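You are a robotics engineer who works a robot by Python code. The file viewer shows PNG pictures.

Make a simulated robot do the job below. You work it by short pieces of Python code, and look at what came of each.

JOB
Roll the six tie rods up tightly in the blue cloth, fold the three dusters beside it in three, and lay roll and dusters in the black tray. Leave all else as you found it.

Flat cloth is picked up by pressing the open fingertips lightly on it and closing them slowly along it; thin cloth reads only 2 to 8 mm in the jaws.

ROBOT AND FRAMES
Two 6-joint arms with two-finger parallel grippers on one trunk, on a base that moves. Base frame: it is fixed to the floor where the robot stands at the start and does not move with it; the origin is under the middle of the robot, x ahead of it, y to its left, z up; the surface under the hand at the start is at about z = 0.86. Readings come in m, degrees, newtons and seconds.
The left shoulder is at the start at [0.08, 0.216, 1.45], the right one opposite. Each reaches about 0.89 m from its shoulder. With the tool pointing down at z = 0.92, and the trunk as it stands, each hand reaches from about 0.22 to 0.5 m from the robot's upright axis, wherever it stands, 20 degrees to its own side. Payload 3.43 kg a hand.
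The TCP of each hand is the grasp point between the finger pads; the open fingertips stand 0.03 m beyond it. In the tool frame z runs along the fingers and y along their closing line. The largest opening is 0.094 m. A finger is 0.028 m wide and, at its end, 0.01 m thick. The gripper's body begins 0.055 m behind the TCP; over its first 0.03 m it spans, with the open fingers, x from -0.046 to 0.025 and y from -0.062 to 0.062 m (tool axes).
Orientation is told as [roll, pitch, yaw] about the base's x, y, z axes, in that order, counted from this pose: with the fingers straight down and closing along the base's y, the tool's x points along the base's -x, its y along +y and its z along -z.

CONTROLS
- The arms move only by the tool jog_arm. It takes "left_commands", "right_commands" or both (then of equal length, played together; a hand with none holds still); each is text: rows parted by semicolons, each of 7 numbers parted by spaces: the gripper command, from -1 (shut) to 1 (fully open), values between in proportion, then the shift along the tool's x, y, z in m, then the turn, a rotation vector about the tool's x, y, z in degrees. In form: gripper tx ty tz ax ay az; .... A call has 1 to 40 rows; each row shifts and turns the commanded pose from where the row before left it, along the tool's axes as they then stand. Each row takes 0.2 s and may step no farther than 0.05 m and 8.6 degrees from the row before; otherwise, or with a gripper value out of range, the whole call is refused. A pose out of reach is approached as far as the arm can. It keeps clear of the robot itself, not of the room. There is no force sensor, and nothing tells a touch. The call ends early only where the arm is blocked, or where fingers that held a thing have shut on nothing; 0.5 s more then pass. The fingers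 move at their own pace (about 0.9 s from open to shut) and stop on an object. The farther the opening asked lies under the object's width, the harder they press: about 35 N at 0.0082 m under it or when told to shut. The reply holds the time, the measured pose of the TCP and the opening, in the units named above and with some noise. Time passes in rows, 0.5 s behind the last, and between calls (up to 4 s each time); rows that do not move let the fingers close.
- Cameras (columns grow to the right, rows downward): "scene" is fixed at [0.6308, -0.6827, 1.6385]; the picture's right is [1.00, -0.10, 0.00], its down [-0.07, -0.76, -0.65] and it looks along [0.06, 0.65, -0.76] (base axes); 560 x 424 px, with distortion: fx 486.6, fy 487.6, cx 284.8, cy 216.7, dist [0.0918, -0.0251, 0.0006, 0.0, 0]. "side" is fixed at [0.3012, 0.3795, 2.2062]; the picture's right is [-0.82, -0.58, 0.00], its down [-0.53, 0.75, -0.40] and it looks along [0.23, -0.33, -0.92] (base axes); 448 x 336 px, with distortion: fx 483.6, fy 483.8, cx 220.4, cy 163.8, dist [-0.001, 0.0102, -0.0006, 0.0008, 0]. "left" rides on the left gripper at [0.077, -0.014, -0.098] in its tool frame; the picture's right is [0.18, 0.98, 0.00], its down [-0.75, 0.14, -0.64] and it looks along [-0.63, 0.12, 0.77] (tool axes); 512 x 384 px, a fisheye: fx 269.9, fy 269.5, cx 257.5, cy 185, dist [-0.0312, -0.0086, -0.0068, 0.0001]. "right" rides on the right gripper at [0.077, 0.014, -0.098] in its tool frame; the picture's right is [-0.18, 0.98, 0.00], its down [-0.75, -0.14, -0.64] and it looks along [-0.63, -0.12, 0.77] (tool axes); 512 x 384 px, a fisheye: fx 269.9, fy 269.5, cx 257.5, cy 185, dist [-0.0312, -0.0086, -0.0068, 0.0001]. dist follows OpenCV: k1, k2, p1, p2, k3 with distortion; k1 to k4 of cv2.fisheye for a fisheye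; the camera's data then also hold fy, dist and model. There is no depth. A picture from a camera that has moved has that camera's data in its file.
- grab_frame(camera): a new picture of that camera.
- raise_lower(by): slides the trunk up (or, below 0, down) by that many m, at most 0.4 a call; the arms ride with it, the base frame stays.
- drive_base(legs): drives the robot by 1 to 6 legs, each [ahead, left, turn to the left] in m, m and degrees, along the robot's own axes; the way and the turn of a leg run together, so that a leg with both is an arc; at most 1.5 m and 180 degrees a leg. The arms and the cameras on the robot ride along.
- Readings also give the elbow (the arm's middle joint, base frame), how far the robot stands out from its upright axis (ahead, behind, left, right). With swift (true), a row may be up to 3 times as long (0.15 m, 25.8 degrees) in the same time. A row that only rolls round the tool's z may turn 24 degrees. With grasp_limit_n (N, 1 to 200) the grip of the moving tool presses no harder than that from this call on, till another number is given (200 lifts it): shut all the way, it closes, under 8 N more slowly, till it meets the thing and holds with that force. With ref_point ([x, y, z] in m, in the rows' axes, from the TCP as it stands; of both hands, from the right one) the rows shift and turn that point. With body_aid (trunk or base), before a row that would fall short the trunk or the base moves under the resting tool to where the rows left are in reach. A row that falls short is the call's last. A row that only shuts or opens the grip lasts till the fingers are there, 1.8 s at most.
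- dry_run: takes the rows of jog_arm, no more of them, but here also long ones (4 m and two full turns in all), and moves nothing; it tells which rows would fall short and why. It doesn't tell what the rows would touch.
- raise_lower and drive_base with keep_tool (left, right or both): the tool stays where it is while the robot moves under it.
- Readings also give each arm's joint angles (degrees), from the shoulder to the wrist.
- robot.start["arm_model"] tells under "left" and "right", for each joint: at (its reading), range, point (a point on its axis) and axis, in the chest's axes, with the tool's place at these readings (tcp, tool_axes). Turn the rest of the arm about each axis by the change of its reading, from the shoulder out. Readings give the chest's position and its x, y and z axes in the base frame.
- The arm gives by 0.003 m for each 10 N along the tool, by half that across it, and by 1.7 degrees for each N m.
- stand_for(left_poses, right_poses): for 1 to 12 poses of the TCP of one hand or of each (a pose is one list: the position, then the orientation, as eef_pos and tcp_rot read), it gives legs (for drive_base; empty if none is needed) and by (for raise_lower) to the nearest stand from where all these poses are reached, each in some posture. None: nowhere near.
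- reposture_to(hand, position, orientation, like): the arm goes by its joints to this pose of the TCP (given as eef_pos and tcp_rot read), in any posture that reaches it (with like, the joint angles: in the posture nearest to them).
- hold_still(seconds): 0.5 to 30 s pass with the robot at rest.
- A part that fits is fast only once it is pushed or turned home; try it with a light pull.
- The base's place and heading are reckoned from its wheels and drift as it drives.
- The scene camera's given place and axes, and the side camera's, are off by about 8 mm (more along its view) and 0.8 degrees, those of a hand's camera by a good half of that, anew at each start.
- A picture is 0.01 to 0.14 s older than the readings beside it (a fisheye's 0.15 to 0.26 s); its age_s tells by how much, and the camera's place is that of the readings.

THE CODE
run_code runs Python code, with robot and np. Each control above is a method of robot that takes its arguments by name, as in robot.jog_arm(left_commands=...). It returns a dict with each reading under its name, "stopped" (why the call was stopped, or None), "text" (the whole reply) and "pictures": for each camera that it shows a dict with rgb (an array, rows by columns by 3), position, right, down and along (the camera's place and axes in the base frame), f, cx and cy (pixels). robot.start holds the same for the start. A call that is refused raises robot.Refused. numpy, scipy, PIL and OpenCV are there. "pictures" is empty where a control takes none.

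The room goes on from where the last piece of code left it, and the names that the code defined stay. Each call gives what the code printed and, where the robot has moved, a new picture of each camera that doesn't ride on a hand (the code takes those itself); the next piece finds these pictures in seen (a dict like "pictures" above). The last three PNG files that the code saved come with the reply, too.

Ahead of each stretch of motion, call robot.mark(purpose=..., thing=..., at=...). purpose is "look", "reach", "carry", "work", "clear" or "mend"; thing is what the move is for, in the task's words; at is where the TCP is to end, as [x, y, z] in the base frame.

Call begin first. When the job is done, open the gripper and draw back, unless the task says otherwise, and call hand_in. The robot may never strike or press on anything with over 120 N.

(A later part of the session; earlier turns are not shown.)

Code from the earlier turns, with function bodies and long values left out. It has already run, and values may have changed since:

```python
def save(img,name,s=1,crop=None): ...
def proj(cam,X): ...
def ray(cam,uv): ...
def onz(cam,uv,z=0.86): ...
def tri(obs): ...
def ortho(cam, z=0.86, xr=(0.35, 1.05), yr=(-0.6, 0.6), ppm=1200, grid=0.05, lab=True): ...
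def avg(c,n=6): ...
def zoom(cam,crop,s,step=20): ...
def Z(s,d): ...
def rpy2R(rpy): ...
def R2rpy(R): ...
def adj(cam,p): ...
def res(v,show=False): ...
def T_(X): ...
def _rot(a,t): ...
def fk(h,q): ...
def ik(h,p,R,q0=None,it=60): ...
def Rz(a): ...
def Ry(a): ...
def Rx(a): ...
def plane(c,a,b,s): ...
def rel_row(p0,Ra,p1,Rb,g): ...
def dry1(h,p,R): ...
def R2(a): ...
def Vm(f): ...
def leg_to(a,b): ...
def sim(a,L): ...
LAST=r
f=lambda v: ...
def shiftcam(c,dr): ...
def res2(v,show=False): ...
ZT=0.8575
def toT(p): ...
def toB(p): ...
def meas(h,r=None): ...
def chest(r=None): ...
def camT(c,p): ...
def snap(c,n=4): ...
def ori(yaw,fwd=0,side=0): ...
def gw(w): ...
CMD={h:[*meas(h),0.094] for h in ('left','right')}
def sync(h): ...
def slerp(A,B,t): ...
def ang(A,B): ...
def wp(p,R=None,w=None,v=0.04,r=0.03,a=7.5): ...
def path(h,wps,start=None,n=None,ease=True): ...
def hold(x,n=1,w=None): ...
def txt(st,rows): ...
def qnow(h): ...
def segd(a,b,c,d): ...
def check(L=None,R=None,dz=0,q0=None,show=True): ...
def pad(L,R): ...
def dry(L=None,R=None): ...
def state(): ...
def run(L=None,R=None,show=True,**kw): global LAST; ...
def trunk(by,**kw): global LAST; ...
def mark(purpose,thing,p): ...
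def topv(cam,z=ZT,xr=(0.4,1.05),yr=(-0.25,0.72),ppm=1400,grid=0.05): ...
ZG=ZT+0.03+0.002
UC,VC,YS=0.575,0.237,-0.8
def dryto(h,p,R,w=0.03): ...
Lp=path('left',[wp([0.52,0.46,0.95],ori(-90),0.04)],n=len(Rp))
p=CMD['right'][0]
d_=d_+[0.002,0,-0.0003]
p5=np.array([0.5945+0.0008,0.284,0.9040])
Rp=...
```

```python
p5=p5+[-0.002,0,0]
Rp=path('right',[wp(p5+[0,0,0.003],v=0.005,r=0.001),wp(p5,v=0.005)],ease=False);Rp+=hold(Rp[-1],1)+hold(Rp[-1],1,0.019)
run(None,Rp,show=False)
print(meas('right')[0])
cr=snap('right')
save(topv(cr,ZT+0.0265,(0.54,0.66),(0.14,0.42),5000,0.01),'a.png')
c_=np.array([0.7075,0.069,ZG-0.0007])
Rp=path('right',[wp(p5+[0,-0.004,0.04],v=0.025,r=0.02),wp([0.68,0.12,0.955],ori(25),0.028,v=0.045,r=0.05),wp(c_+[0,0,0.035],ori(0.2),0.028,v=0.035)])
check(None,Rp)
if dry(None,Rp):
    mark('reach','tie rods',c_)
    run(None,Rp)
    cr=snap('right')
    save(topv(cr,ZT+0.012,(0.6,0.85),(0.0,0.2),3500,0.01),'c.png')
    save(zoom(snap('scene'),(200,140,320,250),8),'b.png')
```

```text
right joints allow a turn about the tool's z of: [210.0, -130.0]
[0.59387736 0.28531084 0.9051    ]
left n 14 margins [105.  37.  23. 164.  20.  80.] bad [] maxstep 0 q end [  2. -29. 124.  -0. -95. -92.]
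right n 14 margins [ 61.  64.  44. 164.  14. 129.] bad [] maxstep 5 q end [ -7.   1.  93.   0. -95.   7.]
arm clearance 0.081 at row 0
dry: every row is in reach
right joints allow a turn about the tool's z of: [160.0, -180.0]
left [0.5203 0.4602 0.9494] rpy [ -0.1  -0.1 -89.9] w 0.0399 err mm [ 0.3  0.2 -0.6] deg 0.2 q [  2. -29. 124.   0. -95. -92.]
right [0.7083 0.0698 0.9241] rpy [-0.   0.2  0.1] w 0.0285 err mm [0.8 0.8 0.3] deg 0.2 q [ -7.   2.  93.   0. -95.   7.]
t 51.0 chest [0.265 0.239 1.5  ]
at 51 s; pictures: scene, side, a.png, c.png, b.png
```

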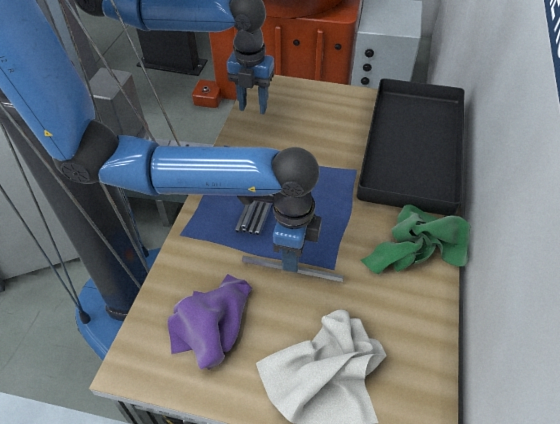

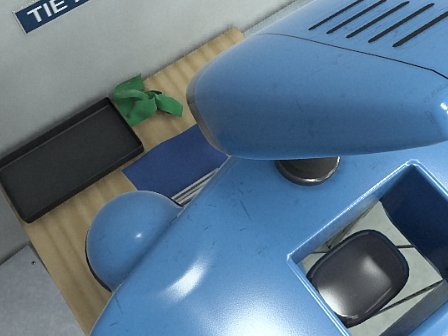

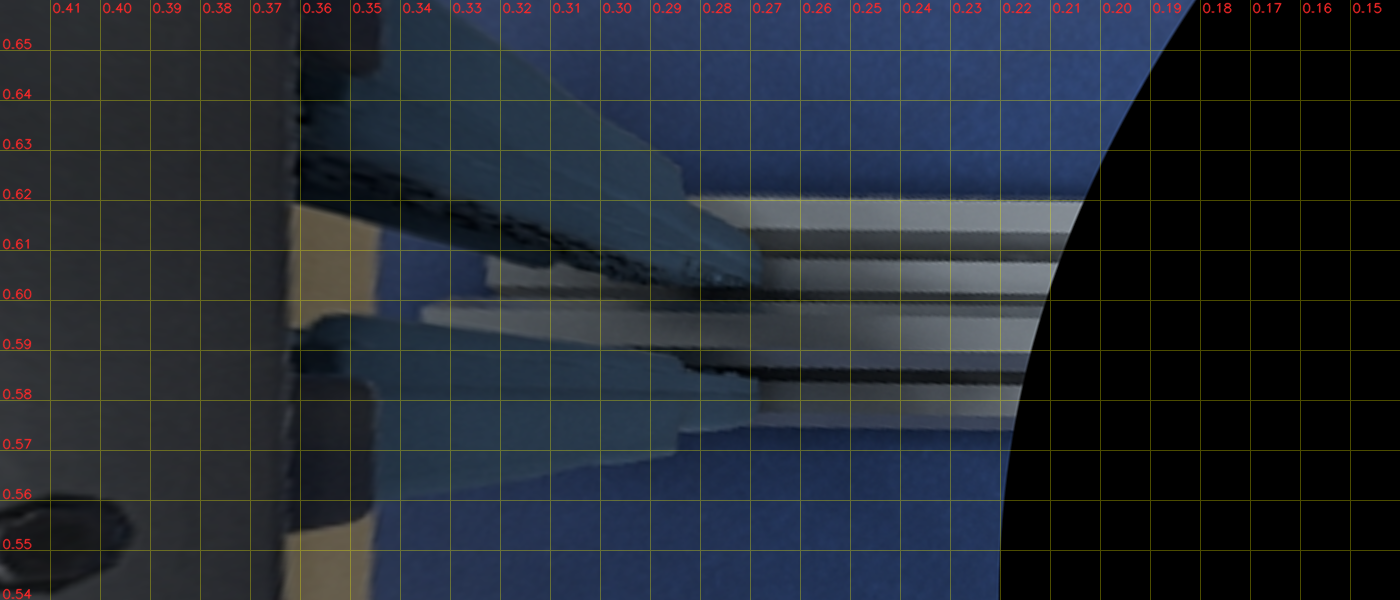

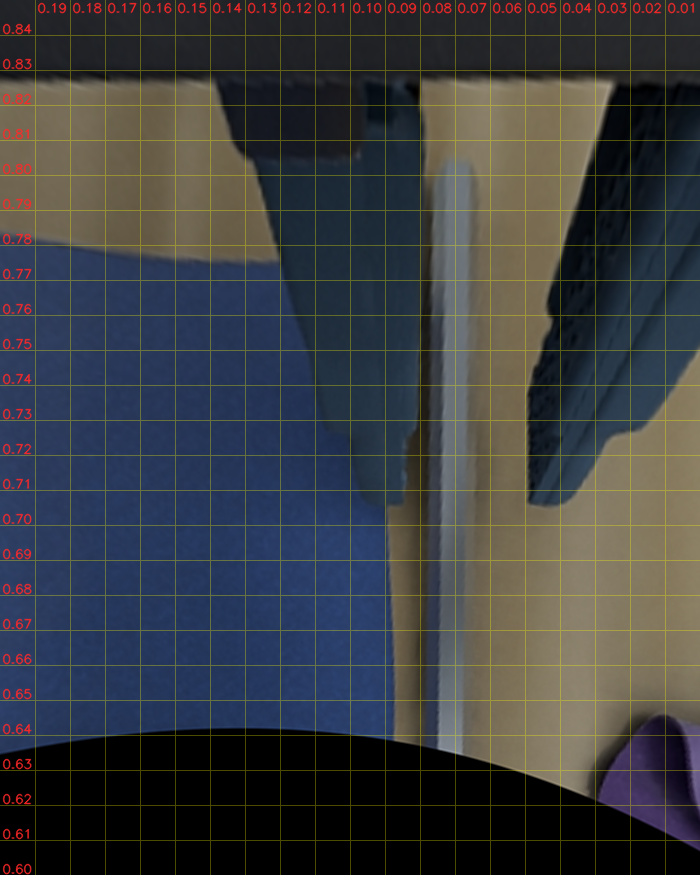

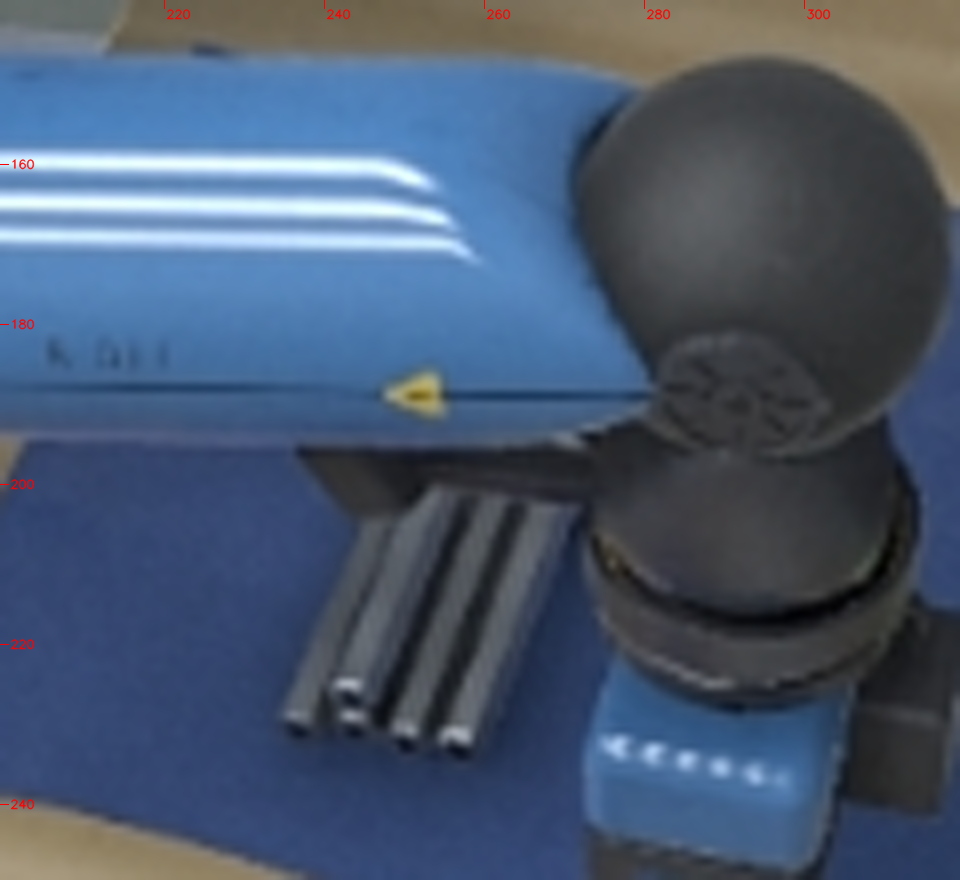

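```python
c_=np.array([0.706,0.0678,ZG+0.0003])
Rp=path('right',[wp(c_+[0,0,0.018],None,0.023,v=0.015,r=0.003),wp(c_,v=0.012)]);Rp+=hold(Rp[-1],1,0.0)
run(None,Rp,show=False,grasp_limit_n=20)
print(LAST['right_width'],meas('right')[0])
p6=np.array([0.6082,VC,0.9158])
Rp=path('right',[wp(c_+[0,0,0.06],v=0.025,r=0.025),wp([0.63,0.20,0.955],ori(80),v=0.045,r=0.03),wp(p6+[0.001,-0.002,0.025],ori(89),v=0.03,r=0.01),wp(p6+[0,0,0.004],v=0.012)])
check(None,Rp)
if LAST['right_width']>0.011 and dry(None,Rp):
    mark('carry','tie rods',p6)
    run(None,Rp)
    cr=snap('right')
    save(topv(cr,ZT+0.0265,(0.55,0.67),(0.11,0.39),5000,0.01),'a.png')
    save(zoom(snap('scene'),(200,140,320,250),8),'b.png')
```

```text
right joints allow a turn about the tool's z of: [160.0, -180.0]
0.0129 [0.70677828 0.06865066 0.8903    ]
left n 17 margins [105.  37.  23. 164.  20.  80.] bad [] maxstep 0 q end [  2. -29. 124.  -0. -95. -92.]
right n 17 margins [ 68.  63.  43. 164.  14. 122.] bad [] maxstep 5 q end [-39.  -3.  97.   0. -95. -50.]
arm clearance 0.126 at row 15
dry: every row is in reach
right joints allow a turn about the tool's z of: [220.0, -120.0]
left [0.5202 0.4601 0.9494] rpy [ -0.1  -0.1 -89.9] w 0.0399 err mm [ 0.2  0.1 -0.6] deg 0.2 q [  2. -29. 124.   0. -95. -92.]
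right [0.6087 0.2377 0.9209] rpy [ 0.1 -0.2 89.2] w 0.0129 err mm [0.5 0.7 1.1] deg 0.3 q [-39.  -3.  98.   0. -95. -50.]
t 57.4 chest [0.265 0.238 1.5  ]
at 57 s; pictures: scene, side, a.png, b.png
```

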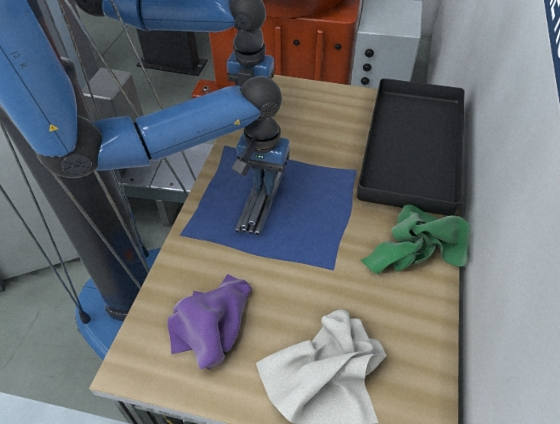

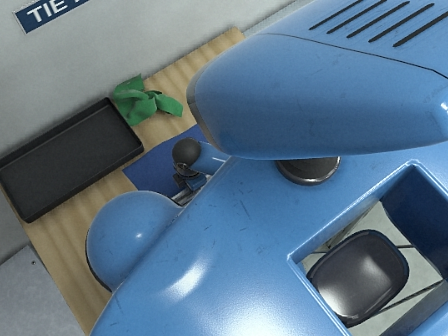

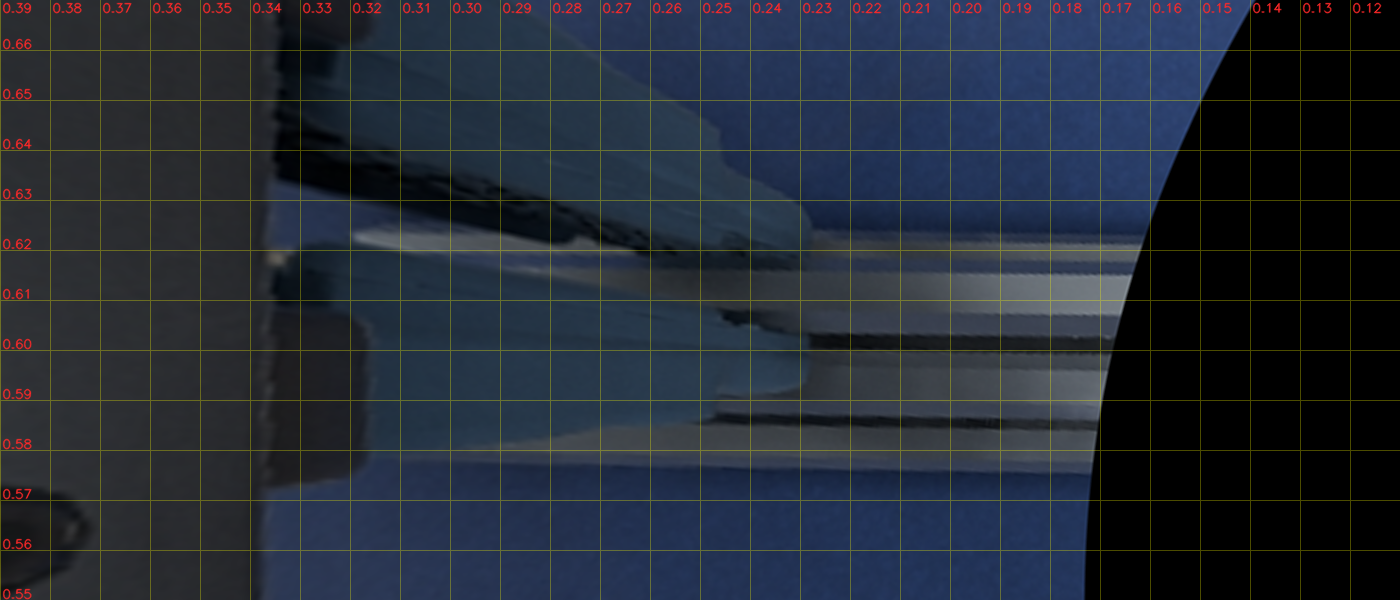

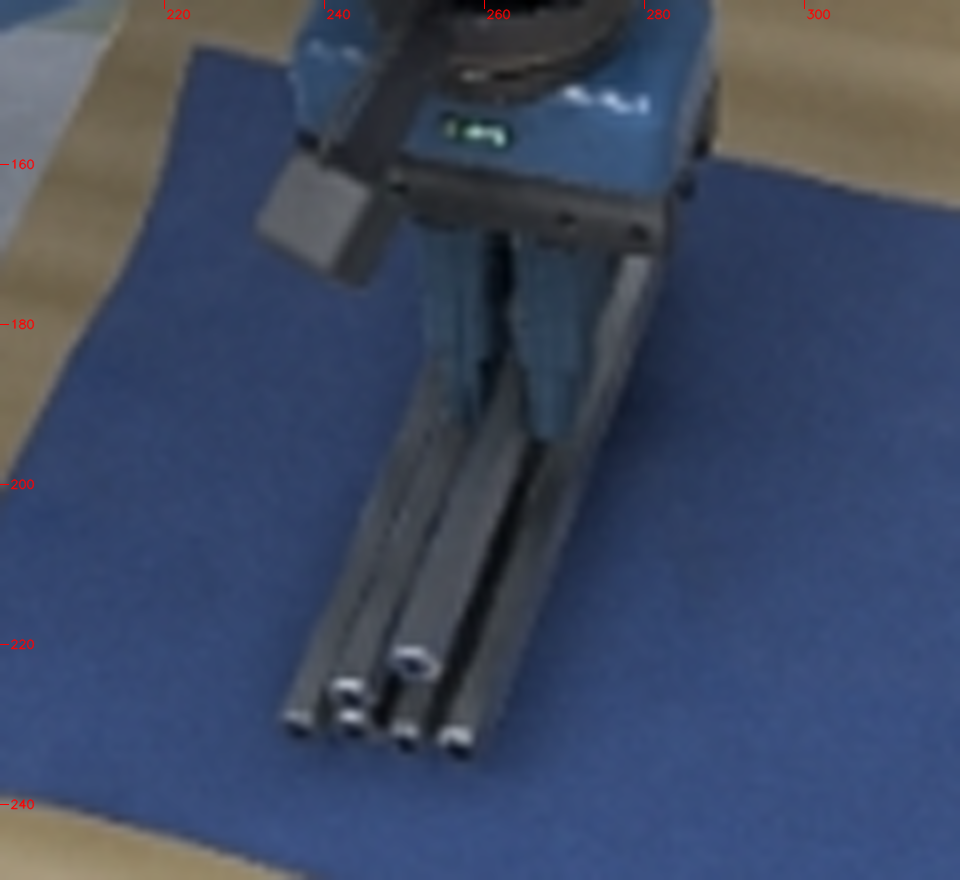

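```python
p6=p6+[-0.0016,0,0]
Rp=path('right',[wp(p6,ori(88.85),v=0.005)],ease=False);Rp+=hold(Rp[-1],1)+hold(Rp[-1],1,0.018)
run(None,Rp,show=False)
print(meas('right')[0])
cr=snap('right')
save(topv(cr,ZT+0.0265,(0.55,0.67),(0.11,0.39),5000,0.01),'a.png')
CMD['left'][0]=CMD['left'][0]+[0.0003,0.0004,-0.0006];CMD['right'][0]=CMD['right'][0]+[0.0004,0.0009,0.001]
p=CMD['right'][0]
Rp=path('right',[wp(p+[0,-0.003,0.03],v=0.02,r=0.015),wp([0.50,0.155,0.94],ori(90),0.034,v=0.045,r=0.02),wp([0.49,0.147,0.91],v=0.025)])
Lp=path('left',[wp([0.495,0.345,0.935],ori(-90),0.034,v=0.04,r=0.02),wp([0.49,0.33,0.91],v=0.025)],n=len(Rp))
check(Lp,Rp)
if dry(Lp,Rp):
    mark('reach','blue cloth',[0.49,0.147,0.888])
    run(Lp,Rp)
    cl,cr=snap('left'),snap('right')
    save(np.hstack([topv(cl,ZT+0.002,(0.42,0.66),(0.22,0.42),3600,0.01),topv(cr,ZT+0.002,(0.42,0.66),(0.06,0.26),3600,0.01)]),'c.png')
    save(zoom(snap('scene'),(170,130,370,280),6),'b.png')
```

```text
right joints allow a turn about the tool's z of: [220.0, -120.0]
[0.60707403 0.23771527 0.9168    ]
left n 7 margins [ 66.  36.  23. 164.  21.  84.] bad [] maxstep 9 q end [-41. -26. 115.  -0. -89. -50.]
right n 7 margins [ 67.  40.  29. 164.  16. 122.] bad [] maxstep 6 q end [-40. -26. 115.   0. -89. -50.]
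arm clearance 0.079 at row 6
dry: every row is in reach
left joints allow a turn about the tool's z of: [120.0, -220.0]
right joints allow a turn about the tool's z of: [220.0, -120.0]
left [0.4901 0.3293 0.9099] rpy [ -0.    0.3 -89.9] w 0.0338 err mm [ 0.1 -0.7 -0.1] deg 0.3 q [-41. -26. 115.  -0. -89. -49.]
right [0.4895 0.1473 0.9098] rpy [ 0.   0.1 90. ] w 0.0327 err mm [-0.5  0.3 -0.2] deg 0.1 q [-41. -26. 115.   0. -89. -49.]
t 60.2 chest [0.265 0.239 1.5  ]
at 60 s; pictures: scene, side, a.png, c.png, b.png
```

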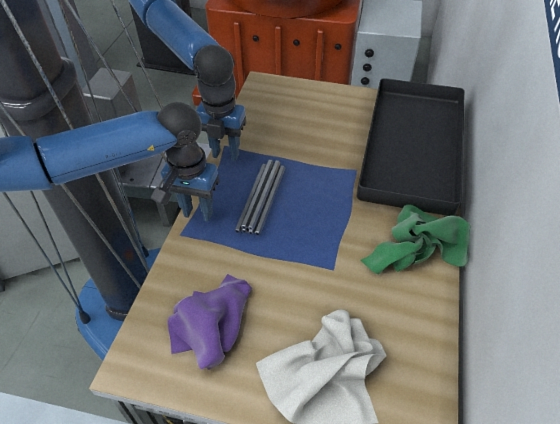

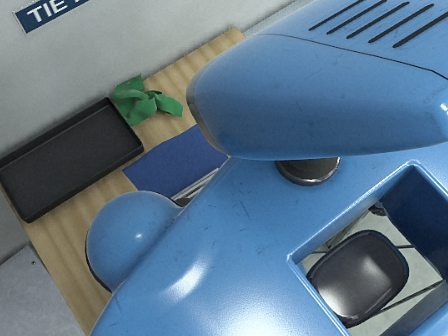

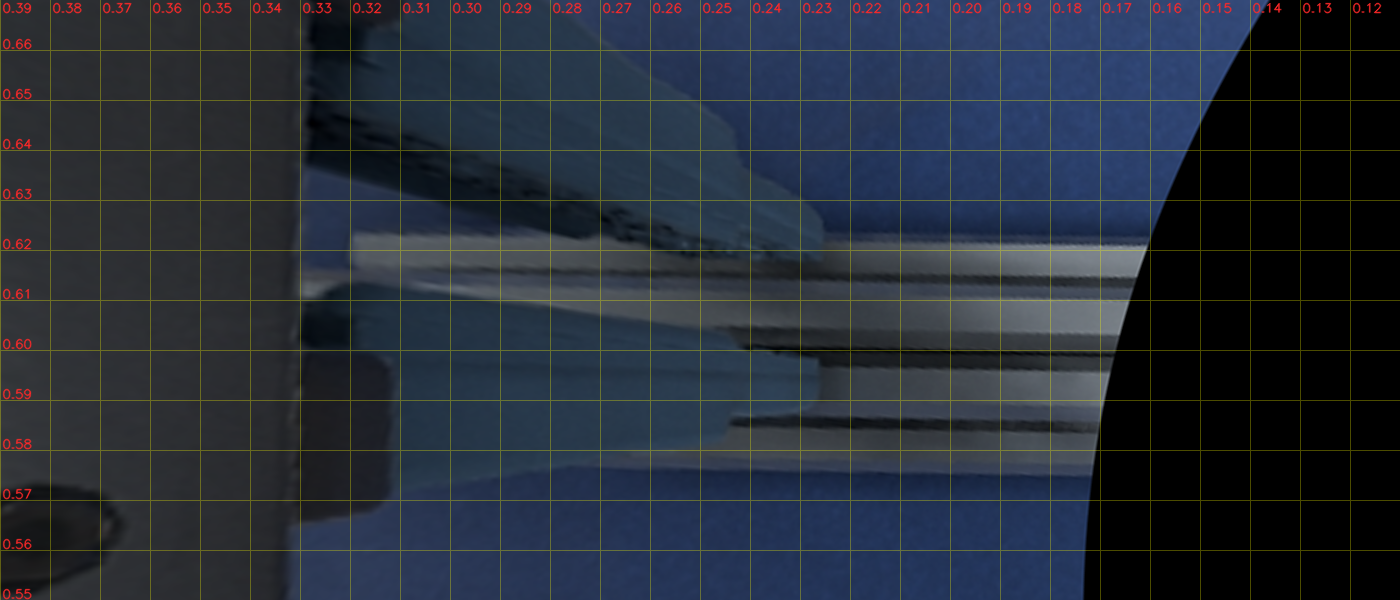

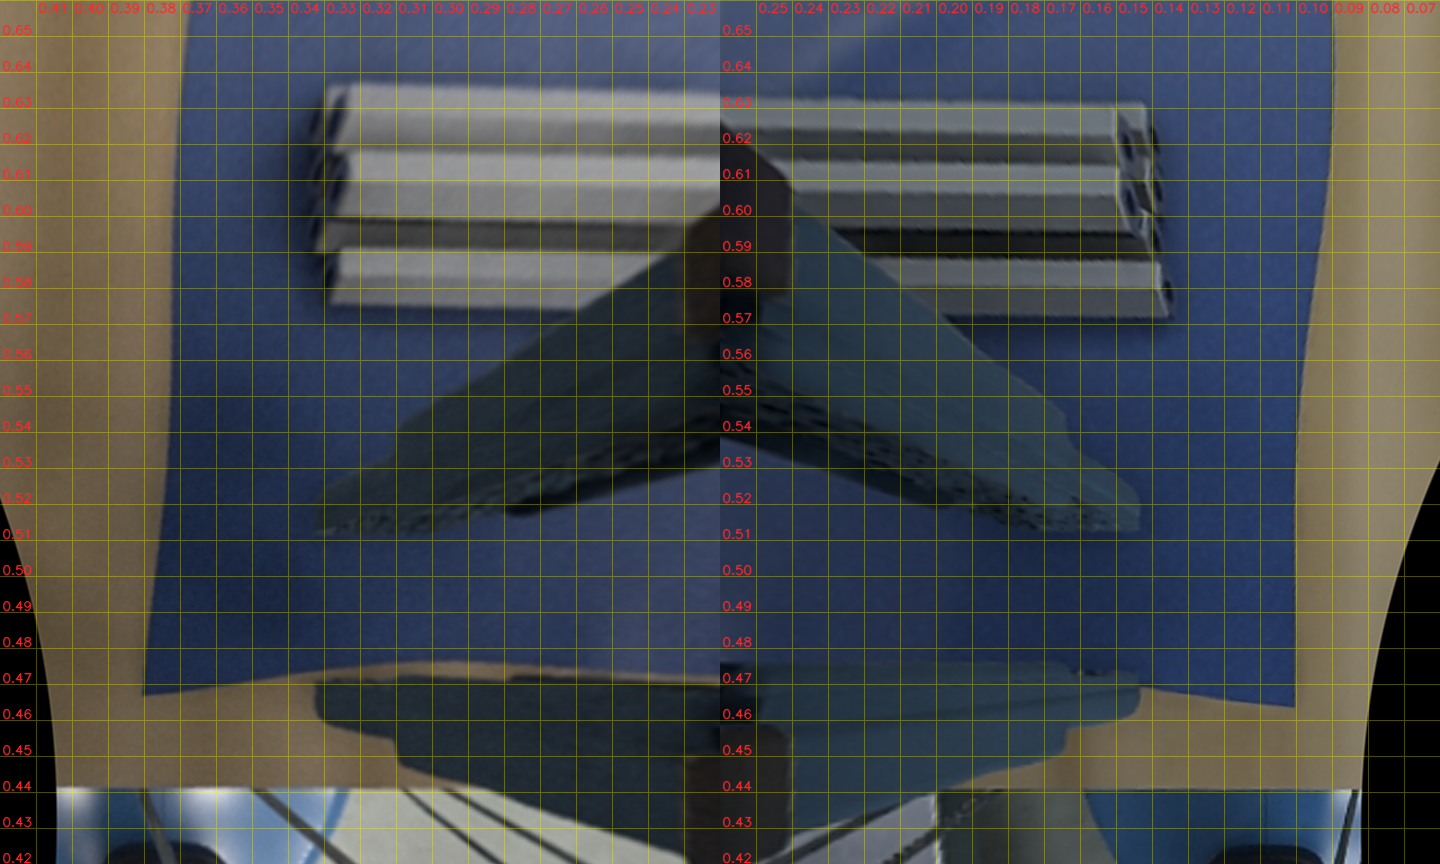

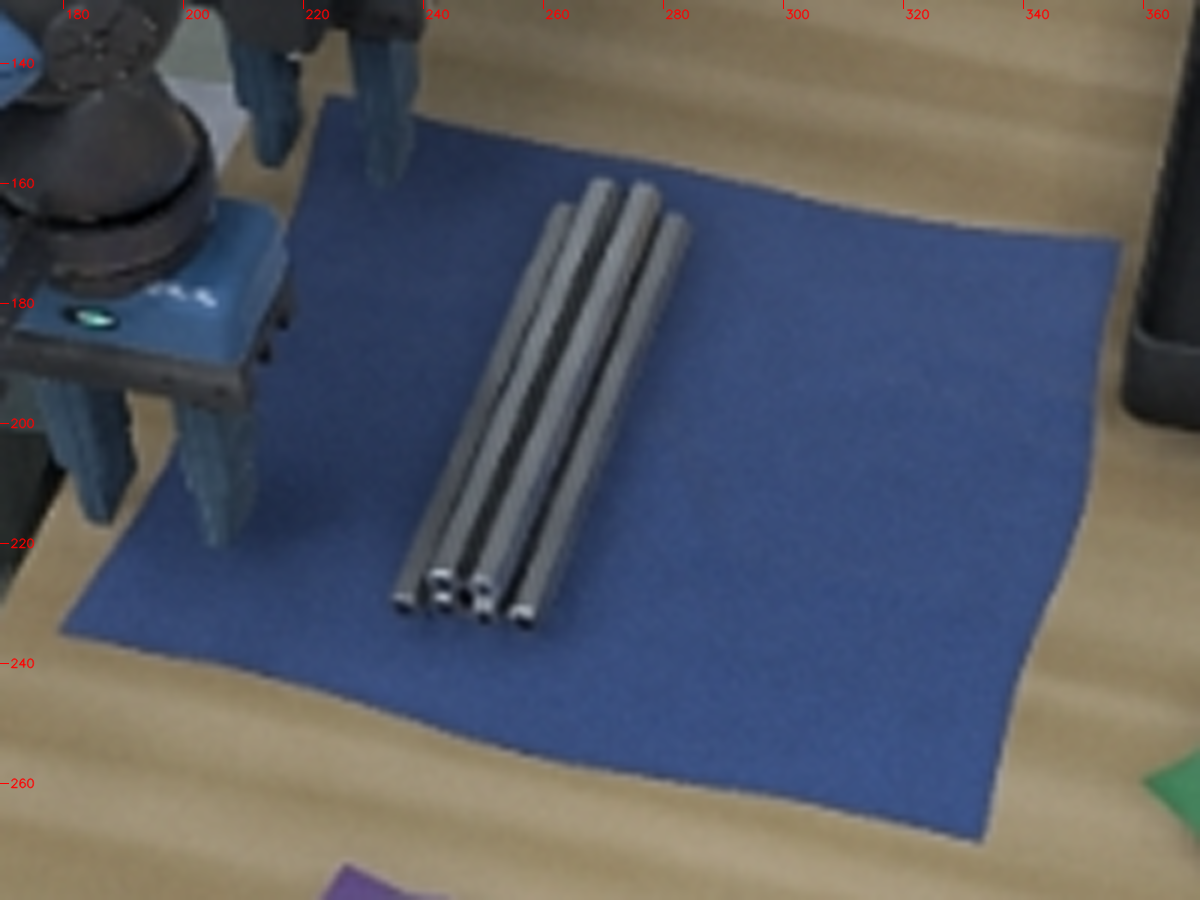

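```python
def pinch_rows(st,shift=np.zeros(3),step=0.0043):
    p,R,w=st;n=max(2,int(np.floor(w/step)))
    return [[p+np.array(shift)*max(0,(i-0.5))/(n-0.5),R,w*(1-i/n)] for i in range(1,n+1)]
pl=np.array([0.495,0.33,0.888]);pr=np.array([0.4908,0.147,0.888])
Lp=path('left',[wp(pl+[0,0,0.008],v=0.012,r=0.002),wp(pl,v=0.006)]);Rp=path('right',[wp(pr+[0,0,0.008],v=0.012,r=0.002),wp(pr,v=0.006)],n=len(Lp))
mark('reach','blue cloth',pr)
run(Lp,Rp,grasp_limit_n=20)
Lp=pinch_rows(CMD['left'],[0.016,0,0]);Rp=pinch_rows(CMD['right'],[0.016,0,0])
Lp+=hold(Lp[-1],1);Rp+=hold(Rp[-1],1)
run(Lp,Rp)
cl,cr=snap('left'),snap('right')
save(np.hstack([zoom(cl,(60,0,460,270),2),zoom(cr,(60,0,460,270),2)]),'a.png')
save(zoom(snap('scene'),(170,130,370,280),6),'b.png')
```

```text
left joints allow a turn about the tool's z of: [120.0, -220.0]
right joints allow a turn about the tool's z of: [220.0, -120.0]
left [0.4952 0.3294 0.8911] rpy [  0.    0.2 -90. ] w 0.0338 err mm [ 0.2 -0.6  3.1] deg 0.2 q [-40. -25. 111.  -0. -86. -50.]
right [0.4909 0.1476 0.891 ] rpy [ 0.   0.  89.9] w 0.0331 err mm [0.1 0.6 3. ] deg 0.1 q [-40. -25. 111.   0. -86. -50.]
t 61.2 chest [0.263 0.239 1.5  ]
left joints allow a turn about the tool's z of: [120.0, -220.0]
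right joints allow a turn about the tool's z of: [220.0, -120.0]
left [0.51   0.3296 0.8911] rpy [ -0.2  -0.2 -90. ] w 0.0072 err mm [-1.  -0.4  3.1] deg 0.3 q [-37. -23. 109.   0. -87. -54.]
right [0.5064 0.1475 0.891 ] rpy [ 0.2  0.  90.1] w 0.0065 err mm [-0.4  0.5  3. ] deg 0.2 q [-37. -23. 110.   0. -87. -53.]
t 63.2 chest [0.263 0.239 1.5  ]
at 63 s; pictures: scene, side, a.png, b.png
```

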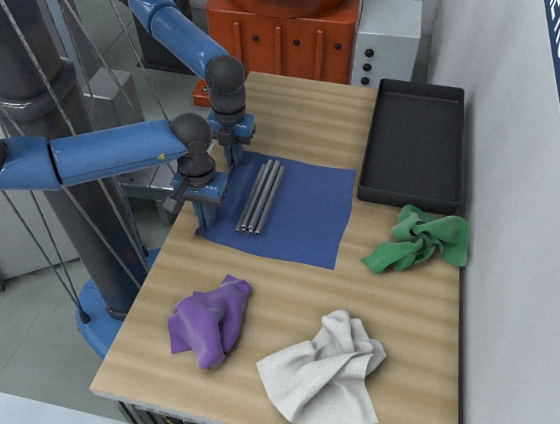

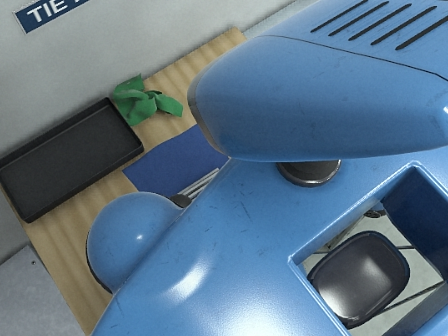

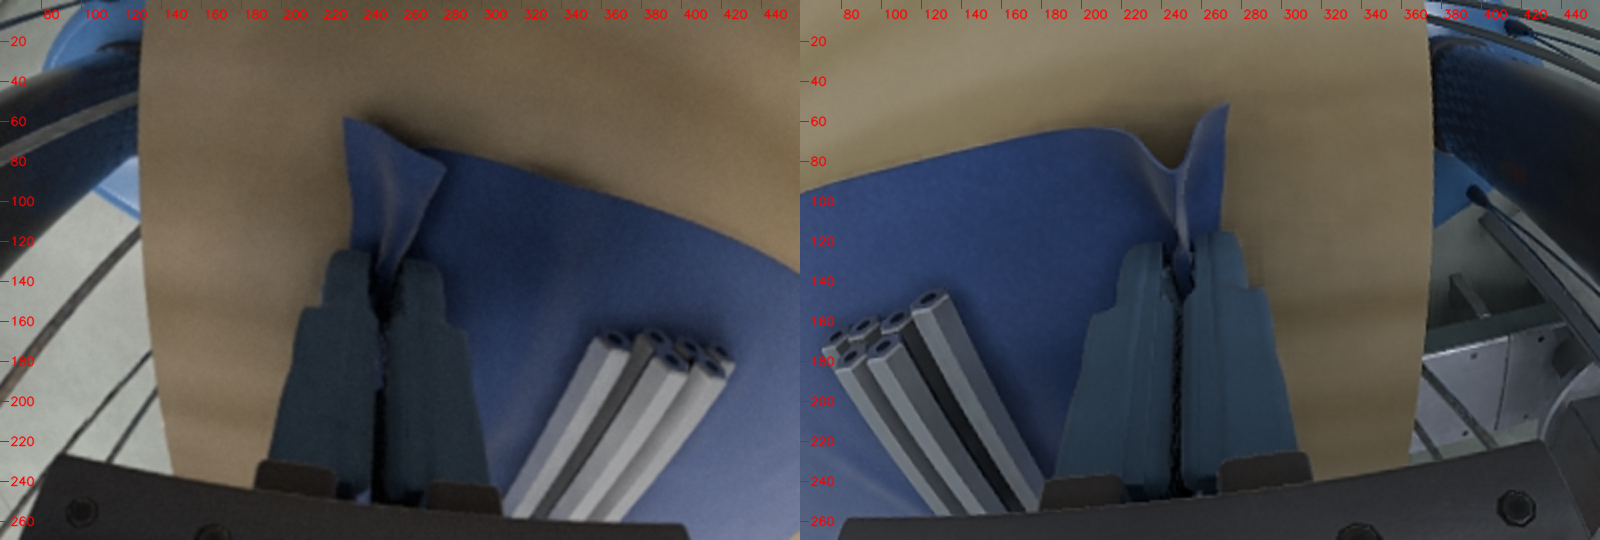

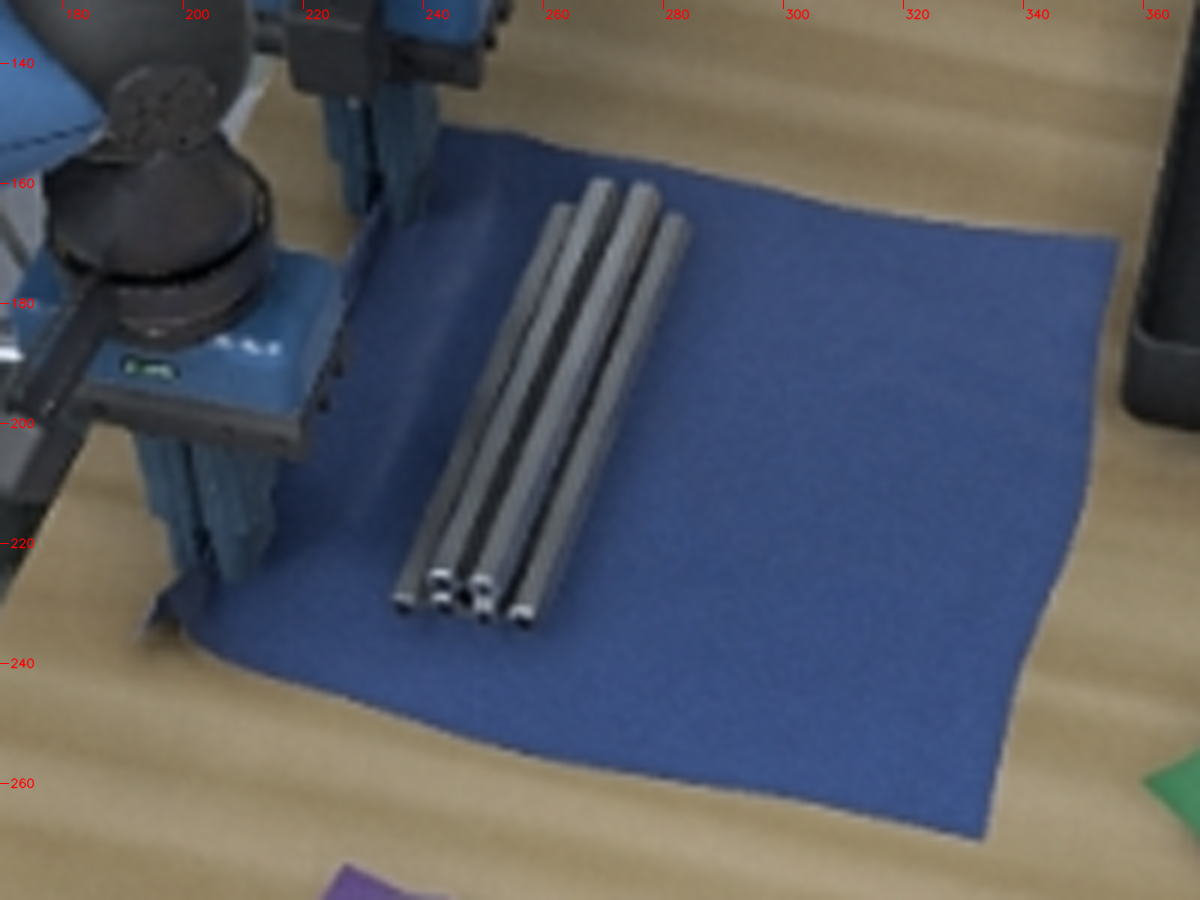

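```python
def tipwp(t,R,w=None,**k): return wp(np.array(t)-0.03*R[:,2],R,w,**k)
def tip(h): 
    p,R=meas(h); return p+0.03*R[:,2]
def both(f):
    L=path('left',f('left',-90));R=path('right',f('right',90));n=max(len(L),len(R))
    return path('left',f('left',-90),n=n),path('right',f('right',90),n=n)
def f(h,y):
    v=0.33 if h=='left' else 0.147; du=0 if h=='left' else 0.002
    return [tipwp([0.521,v,0.888],ori(y,0),v=0.012,r=0.012),tipwp([0.55,v,0.911],ori(y,-6),v=0.016,r=0.015),tipwp([0.588+du,v,0.911],ori(y,-15),v=0.016,r=0.012),tipwp([0.613+du,v,0.897],ori(y,-25),v=0.012)]
Lp,Rp=both(f)
check(Lp,Rp)
if dry(Lp,Rp):
    mark('work','blue cloth',Rp[-1][0])
    run(Lp,Rp)
    cl,cr=snap('left'),snap('right')
    save(np.hstack([zoom(cl,(60,0,460,270),2),zoom(cr,(60,0,460,270),2)]),'a.png')
    save(zoom(snap('scene'),(170,130,370,280),6),'b.png')
```

```text
left n 12 margins [ 71.  44.  34. 155.   1. 102.] bad [] maxstep 6 q end [ -19.    6.   85.    9. -114.  -70.]
right n 12 margins [ 70.  43.  33. 156.   1. 102.] bad [] maxstep 6 q end [ -18.    6.   85.    8. -114.  -70.]
arm clearance 0.079 at row 2
dry: every row is in reach
left joints allow a turn about the tool's z of: [100.0, -240.0]
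right joints allow a turn about the tool's z of: [240.0, -100.0]
left [0.6265 0.3295 0.9243] rpy [-25.    0.  -89.9] w 0.0023 err mm [ 0.8 -0.5  0.1] deg 0.1 q [ -19.    5.   86.    9. -114.  -69.]
right [0.6285 0.1472 0.924 ] rpy [24.8  0.1 90. ] w 0.0061 err mm [ 0.8  0.2 -0.2] deg 0.2 q [ -18.    6.   85.    8. -114.  -70.]
t 66.8 chest [0.265 0.239 1.5  ]
at 67 s; pictures: scene, side, a.png, b.png
```

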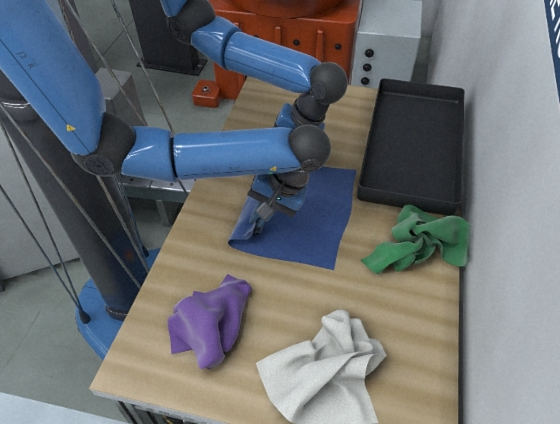

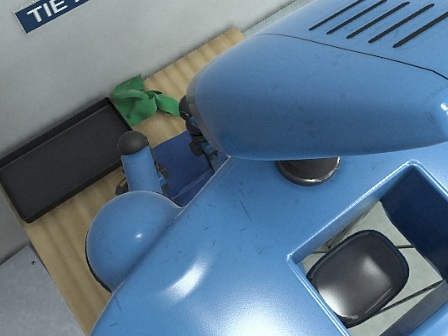

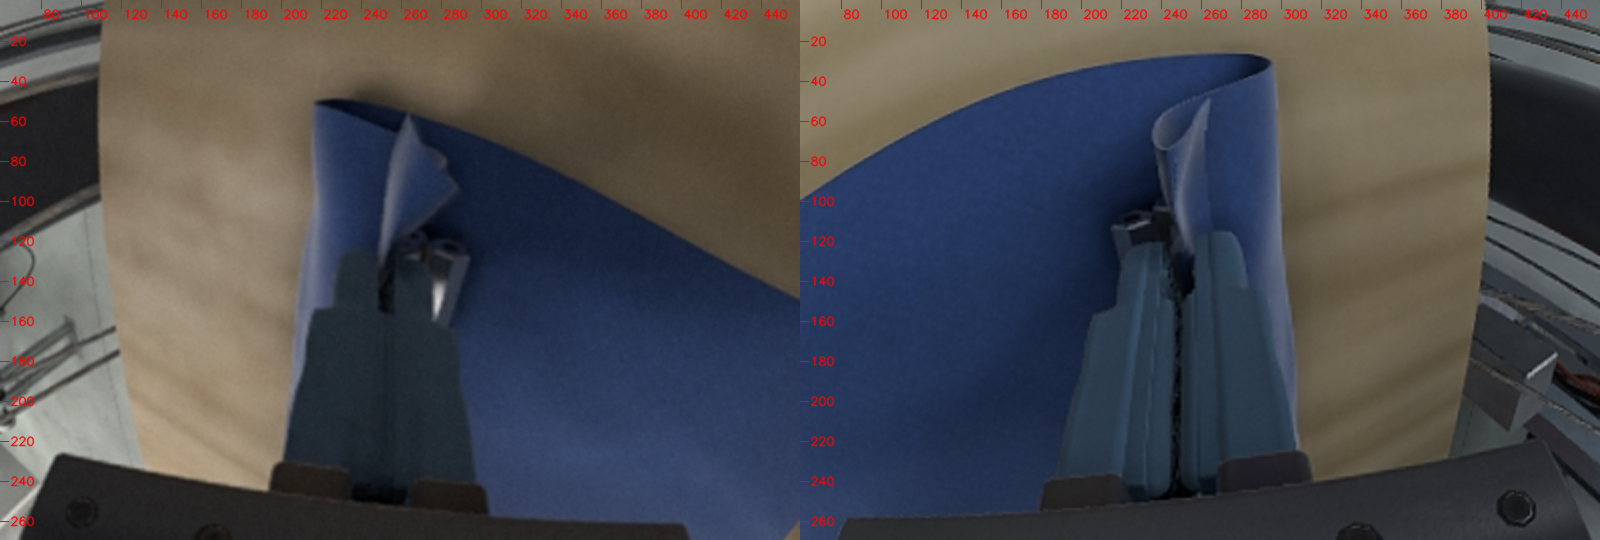

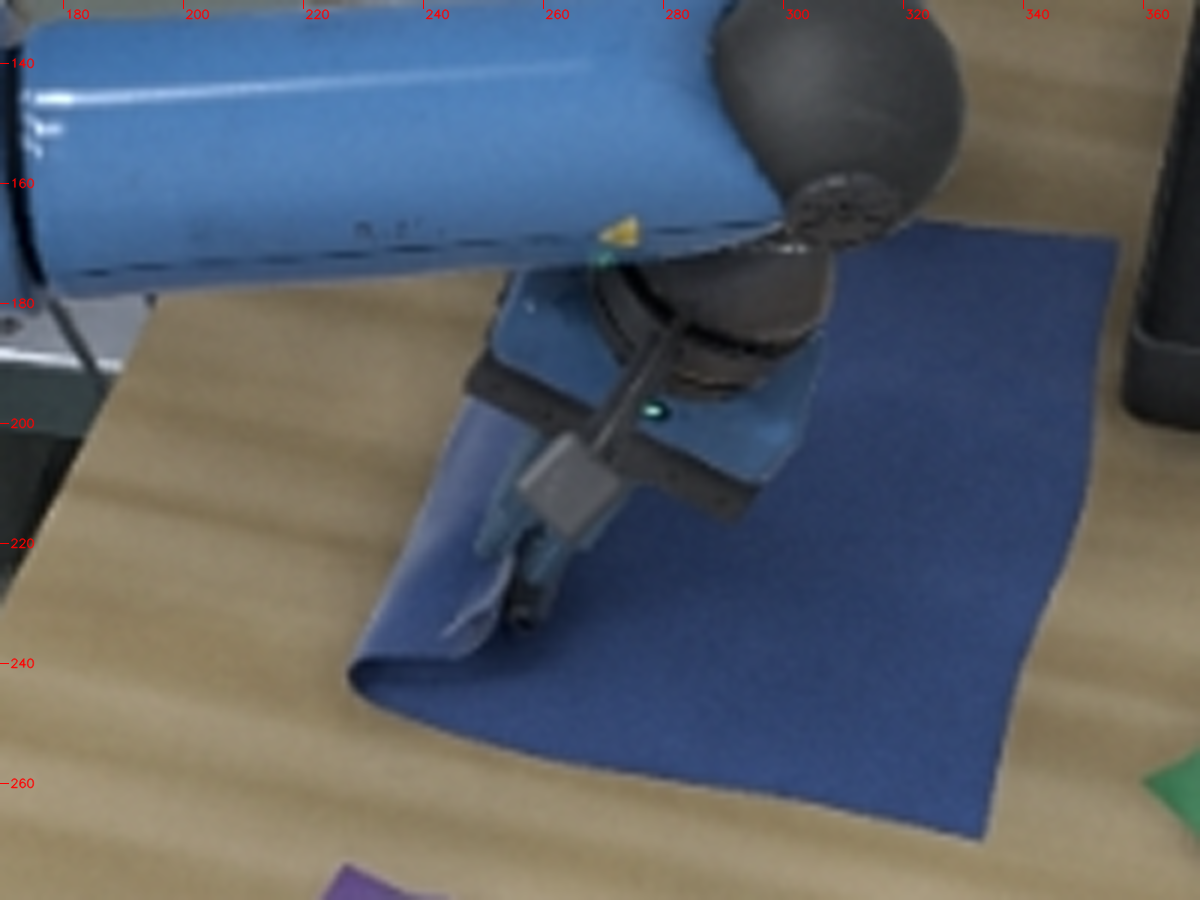

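```python
def rearwp(t,R,w,**k):
    # t: inner corner of the rear fingertip
    yv=R[:,1]*np.sign(R[0,1]); return tipwp(np.array(t)+yv*w/2,R,w,**k)
def f(h,y):
    v=0.33 if h=='left' else 0.147
    return [rearwp([0.6135,v,0.8985],ori(y,-22),0.02,v=0.004,r=0.002),rearwp([0.628,v,0.895],ori(y,-14),0.024,v=0.008,r=0.005),rearwp([0.643,v,0.884],ori(y,-4),0.028,v=0.008,r=0.004),rearwp([0.648,v,0.879],ori(y,0),0.028,v=0.008)]
Lp,Rp=both(f)
check(Lp,Rp)
if dry(Lp,Rp):
    run(Lp,Rp)
    cl,cr=snap('left'),snap('right')
    save(np.hstack([zoom(cl,(60,0,460,270),2),zoom(cr,(60,0,460,270),2)]),'a.png')
    save(zoom(snap('scene'),(170,130,370,280),6),'b.png')
```

```text
left n 8 margins [ 86.  64.  52. 156.   1. 102.] bad [] maxstep 5 q end [-21.  -2.  95.  -0. -93. -69.]
right n 8 margins [ 86.  64.  52. 156.   1. 102.] bad [] maxstep 5 q end [-21.  -2.  95.  -0. -93. -69.]
arm clearance 0.079 at row 0
dry: every row is in reach
left joints allow a turn about the tool's z of: [100.0, -240.0]
right joints allow a turn about the tool's z of: [240.0, -100.0]
left [0.6619 0.3293 0.9093] rpy [  0.   0. -90.] w 0.0281 err mm [-0.1 -0.7  0.3] deg 0.0 q [-22.  -2.  95.   0. -93. -69.]
right [0.662  0.1468 0.9094] rpy [ 0.1 -0.1 90. ] w 0.0281 err mm [ 0.  -0.2  0.4] deg 0.1 q [-21.  -2.  95.   0. -93. -69.]
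t 69.1 chest [0.264 0.239 1.5  ]
at 69 s; pictures: scene, side, a.png, b.png
```

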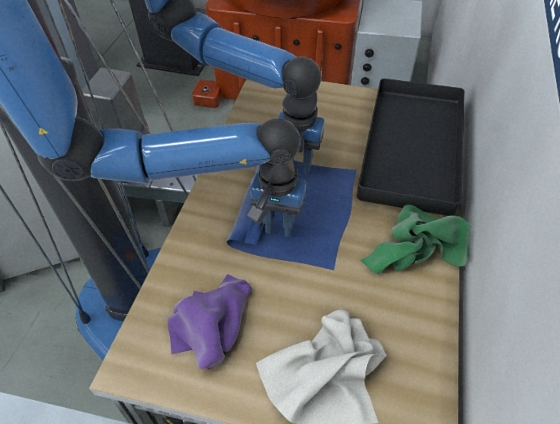

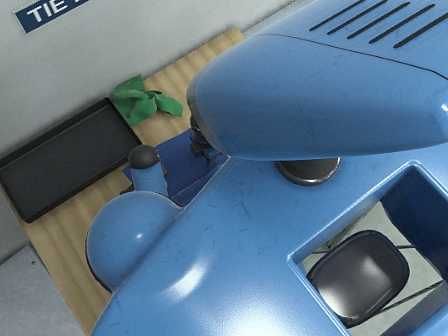

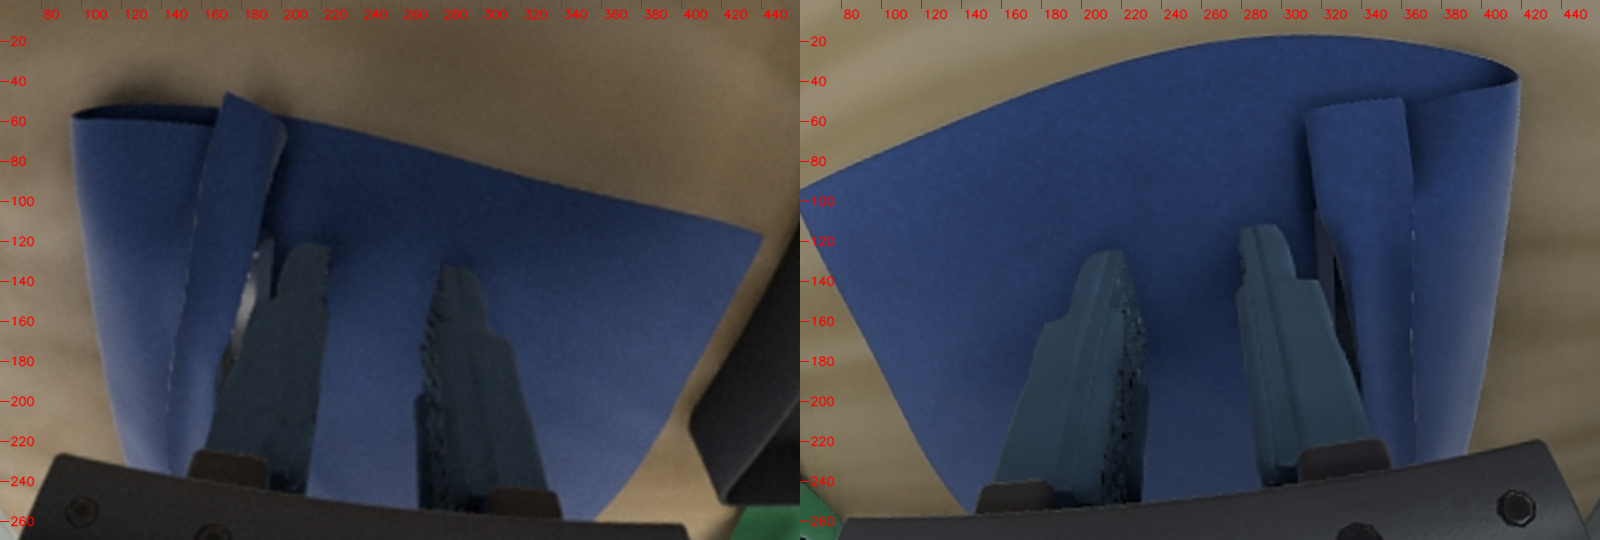

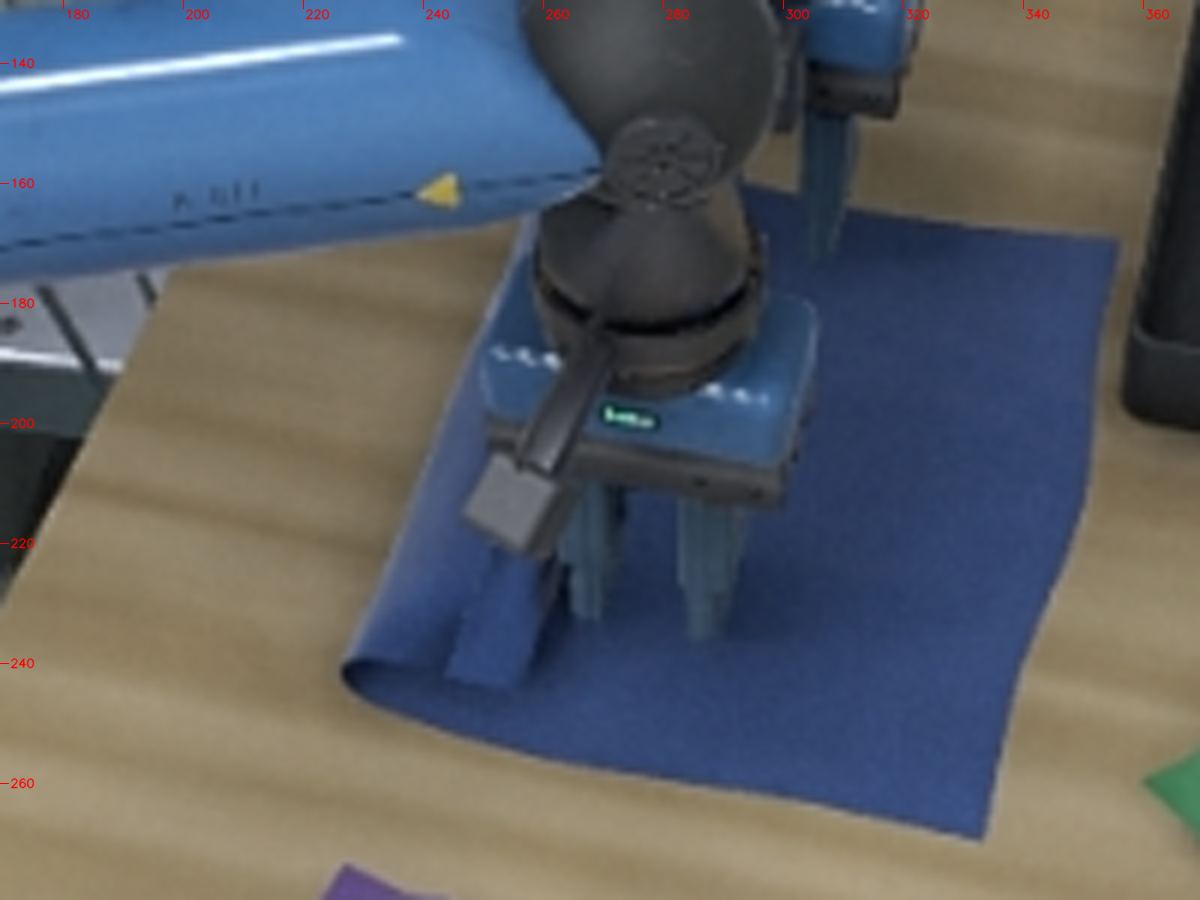

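```python
V1={'left':cl,'right':cr}
VH={'left':0.302,'right':0.172}
def f(h,y):
    v=0.33 if h=='left' else 0.147
    return [tipwp([0.658,v,0.905],ori(y,0),0.034,v=0.02,r=0.012),tipwp([0.612,VH[h],0.908],ori(y,-10),0.046,v=0.025)]
Lp,Rp=both(f)
check(Lp,Rp)
if dry(Lp,Rp):
    mark('mend','blue cloth',Rp[-1][0])
    run(Lp,Rp)
    cl,cr=snap('left',8),snap('right',8)
    def br(im,g=1.6): return np.clip(255*(im/255.)**(1/g),0,255).astype(np.uint8)
    save(br(np.hstack([zoom(cl,(120,0,400,270),3),zoom(cr,(120,0,400,270),3)])),'a.png')
    save(br(np.hstack([zoom(V1['left'],(60,0,340,270),3),zoom(V1['right'],(200,0,480,270),3)])),'c.png')
    save(br(zoom(snap('scene',8),(200,170,320,270),9),1.3),'b.png')
```

```text
left n 5 margins [ 81.  63.  47. 159.   9. 103.] bad [] maxstep 4 q end [ -26.   -2.   99.    5. -106.  -63.]
right n 5 margins [ 81.  63.  47. 159.   9. 103.] bad [] maxstep 4 q end [ -26.   -2.   99.    5. -106.  -63.]
arm clearance 0.026 at row 4
dry: every row is in reach
left joints allow a turn about the tool's z of: [110.0, -230.0]
right joints allow a turn about the tool's z of: [230.0, -100.0]
left [0.6176 0.3022 0.9373] rpy [-10.   -0.1 -89.9] w 0.0467 err mm [ 0.4  0.2 -0.2] deg 0.1 q [ -26.   -2.   99.    5. -106.  -63.]
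right [0.6174 0.1722 0.9374] rpy [10.1 -0.2 90. ] w 0.0471 err mm [ 0.2  0.2 -0.1] deg 0.2 q [ -26.   -2.  100.    5. -106.  -63.]
t 71.2 chest [0.264 0.239 1.5  ]
at 71 s; pictures: scene, side, a.png, c.png, b.png
```

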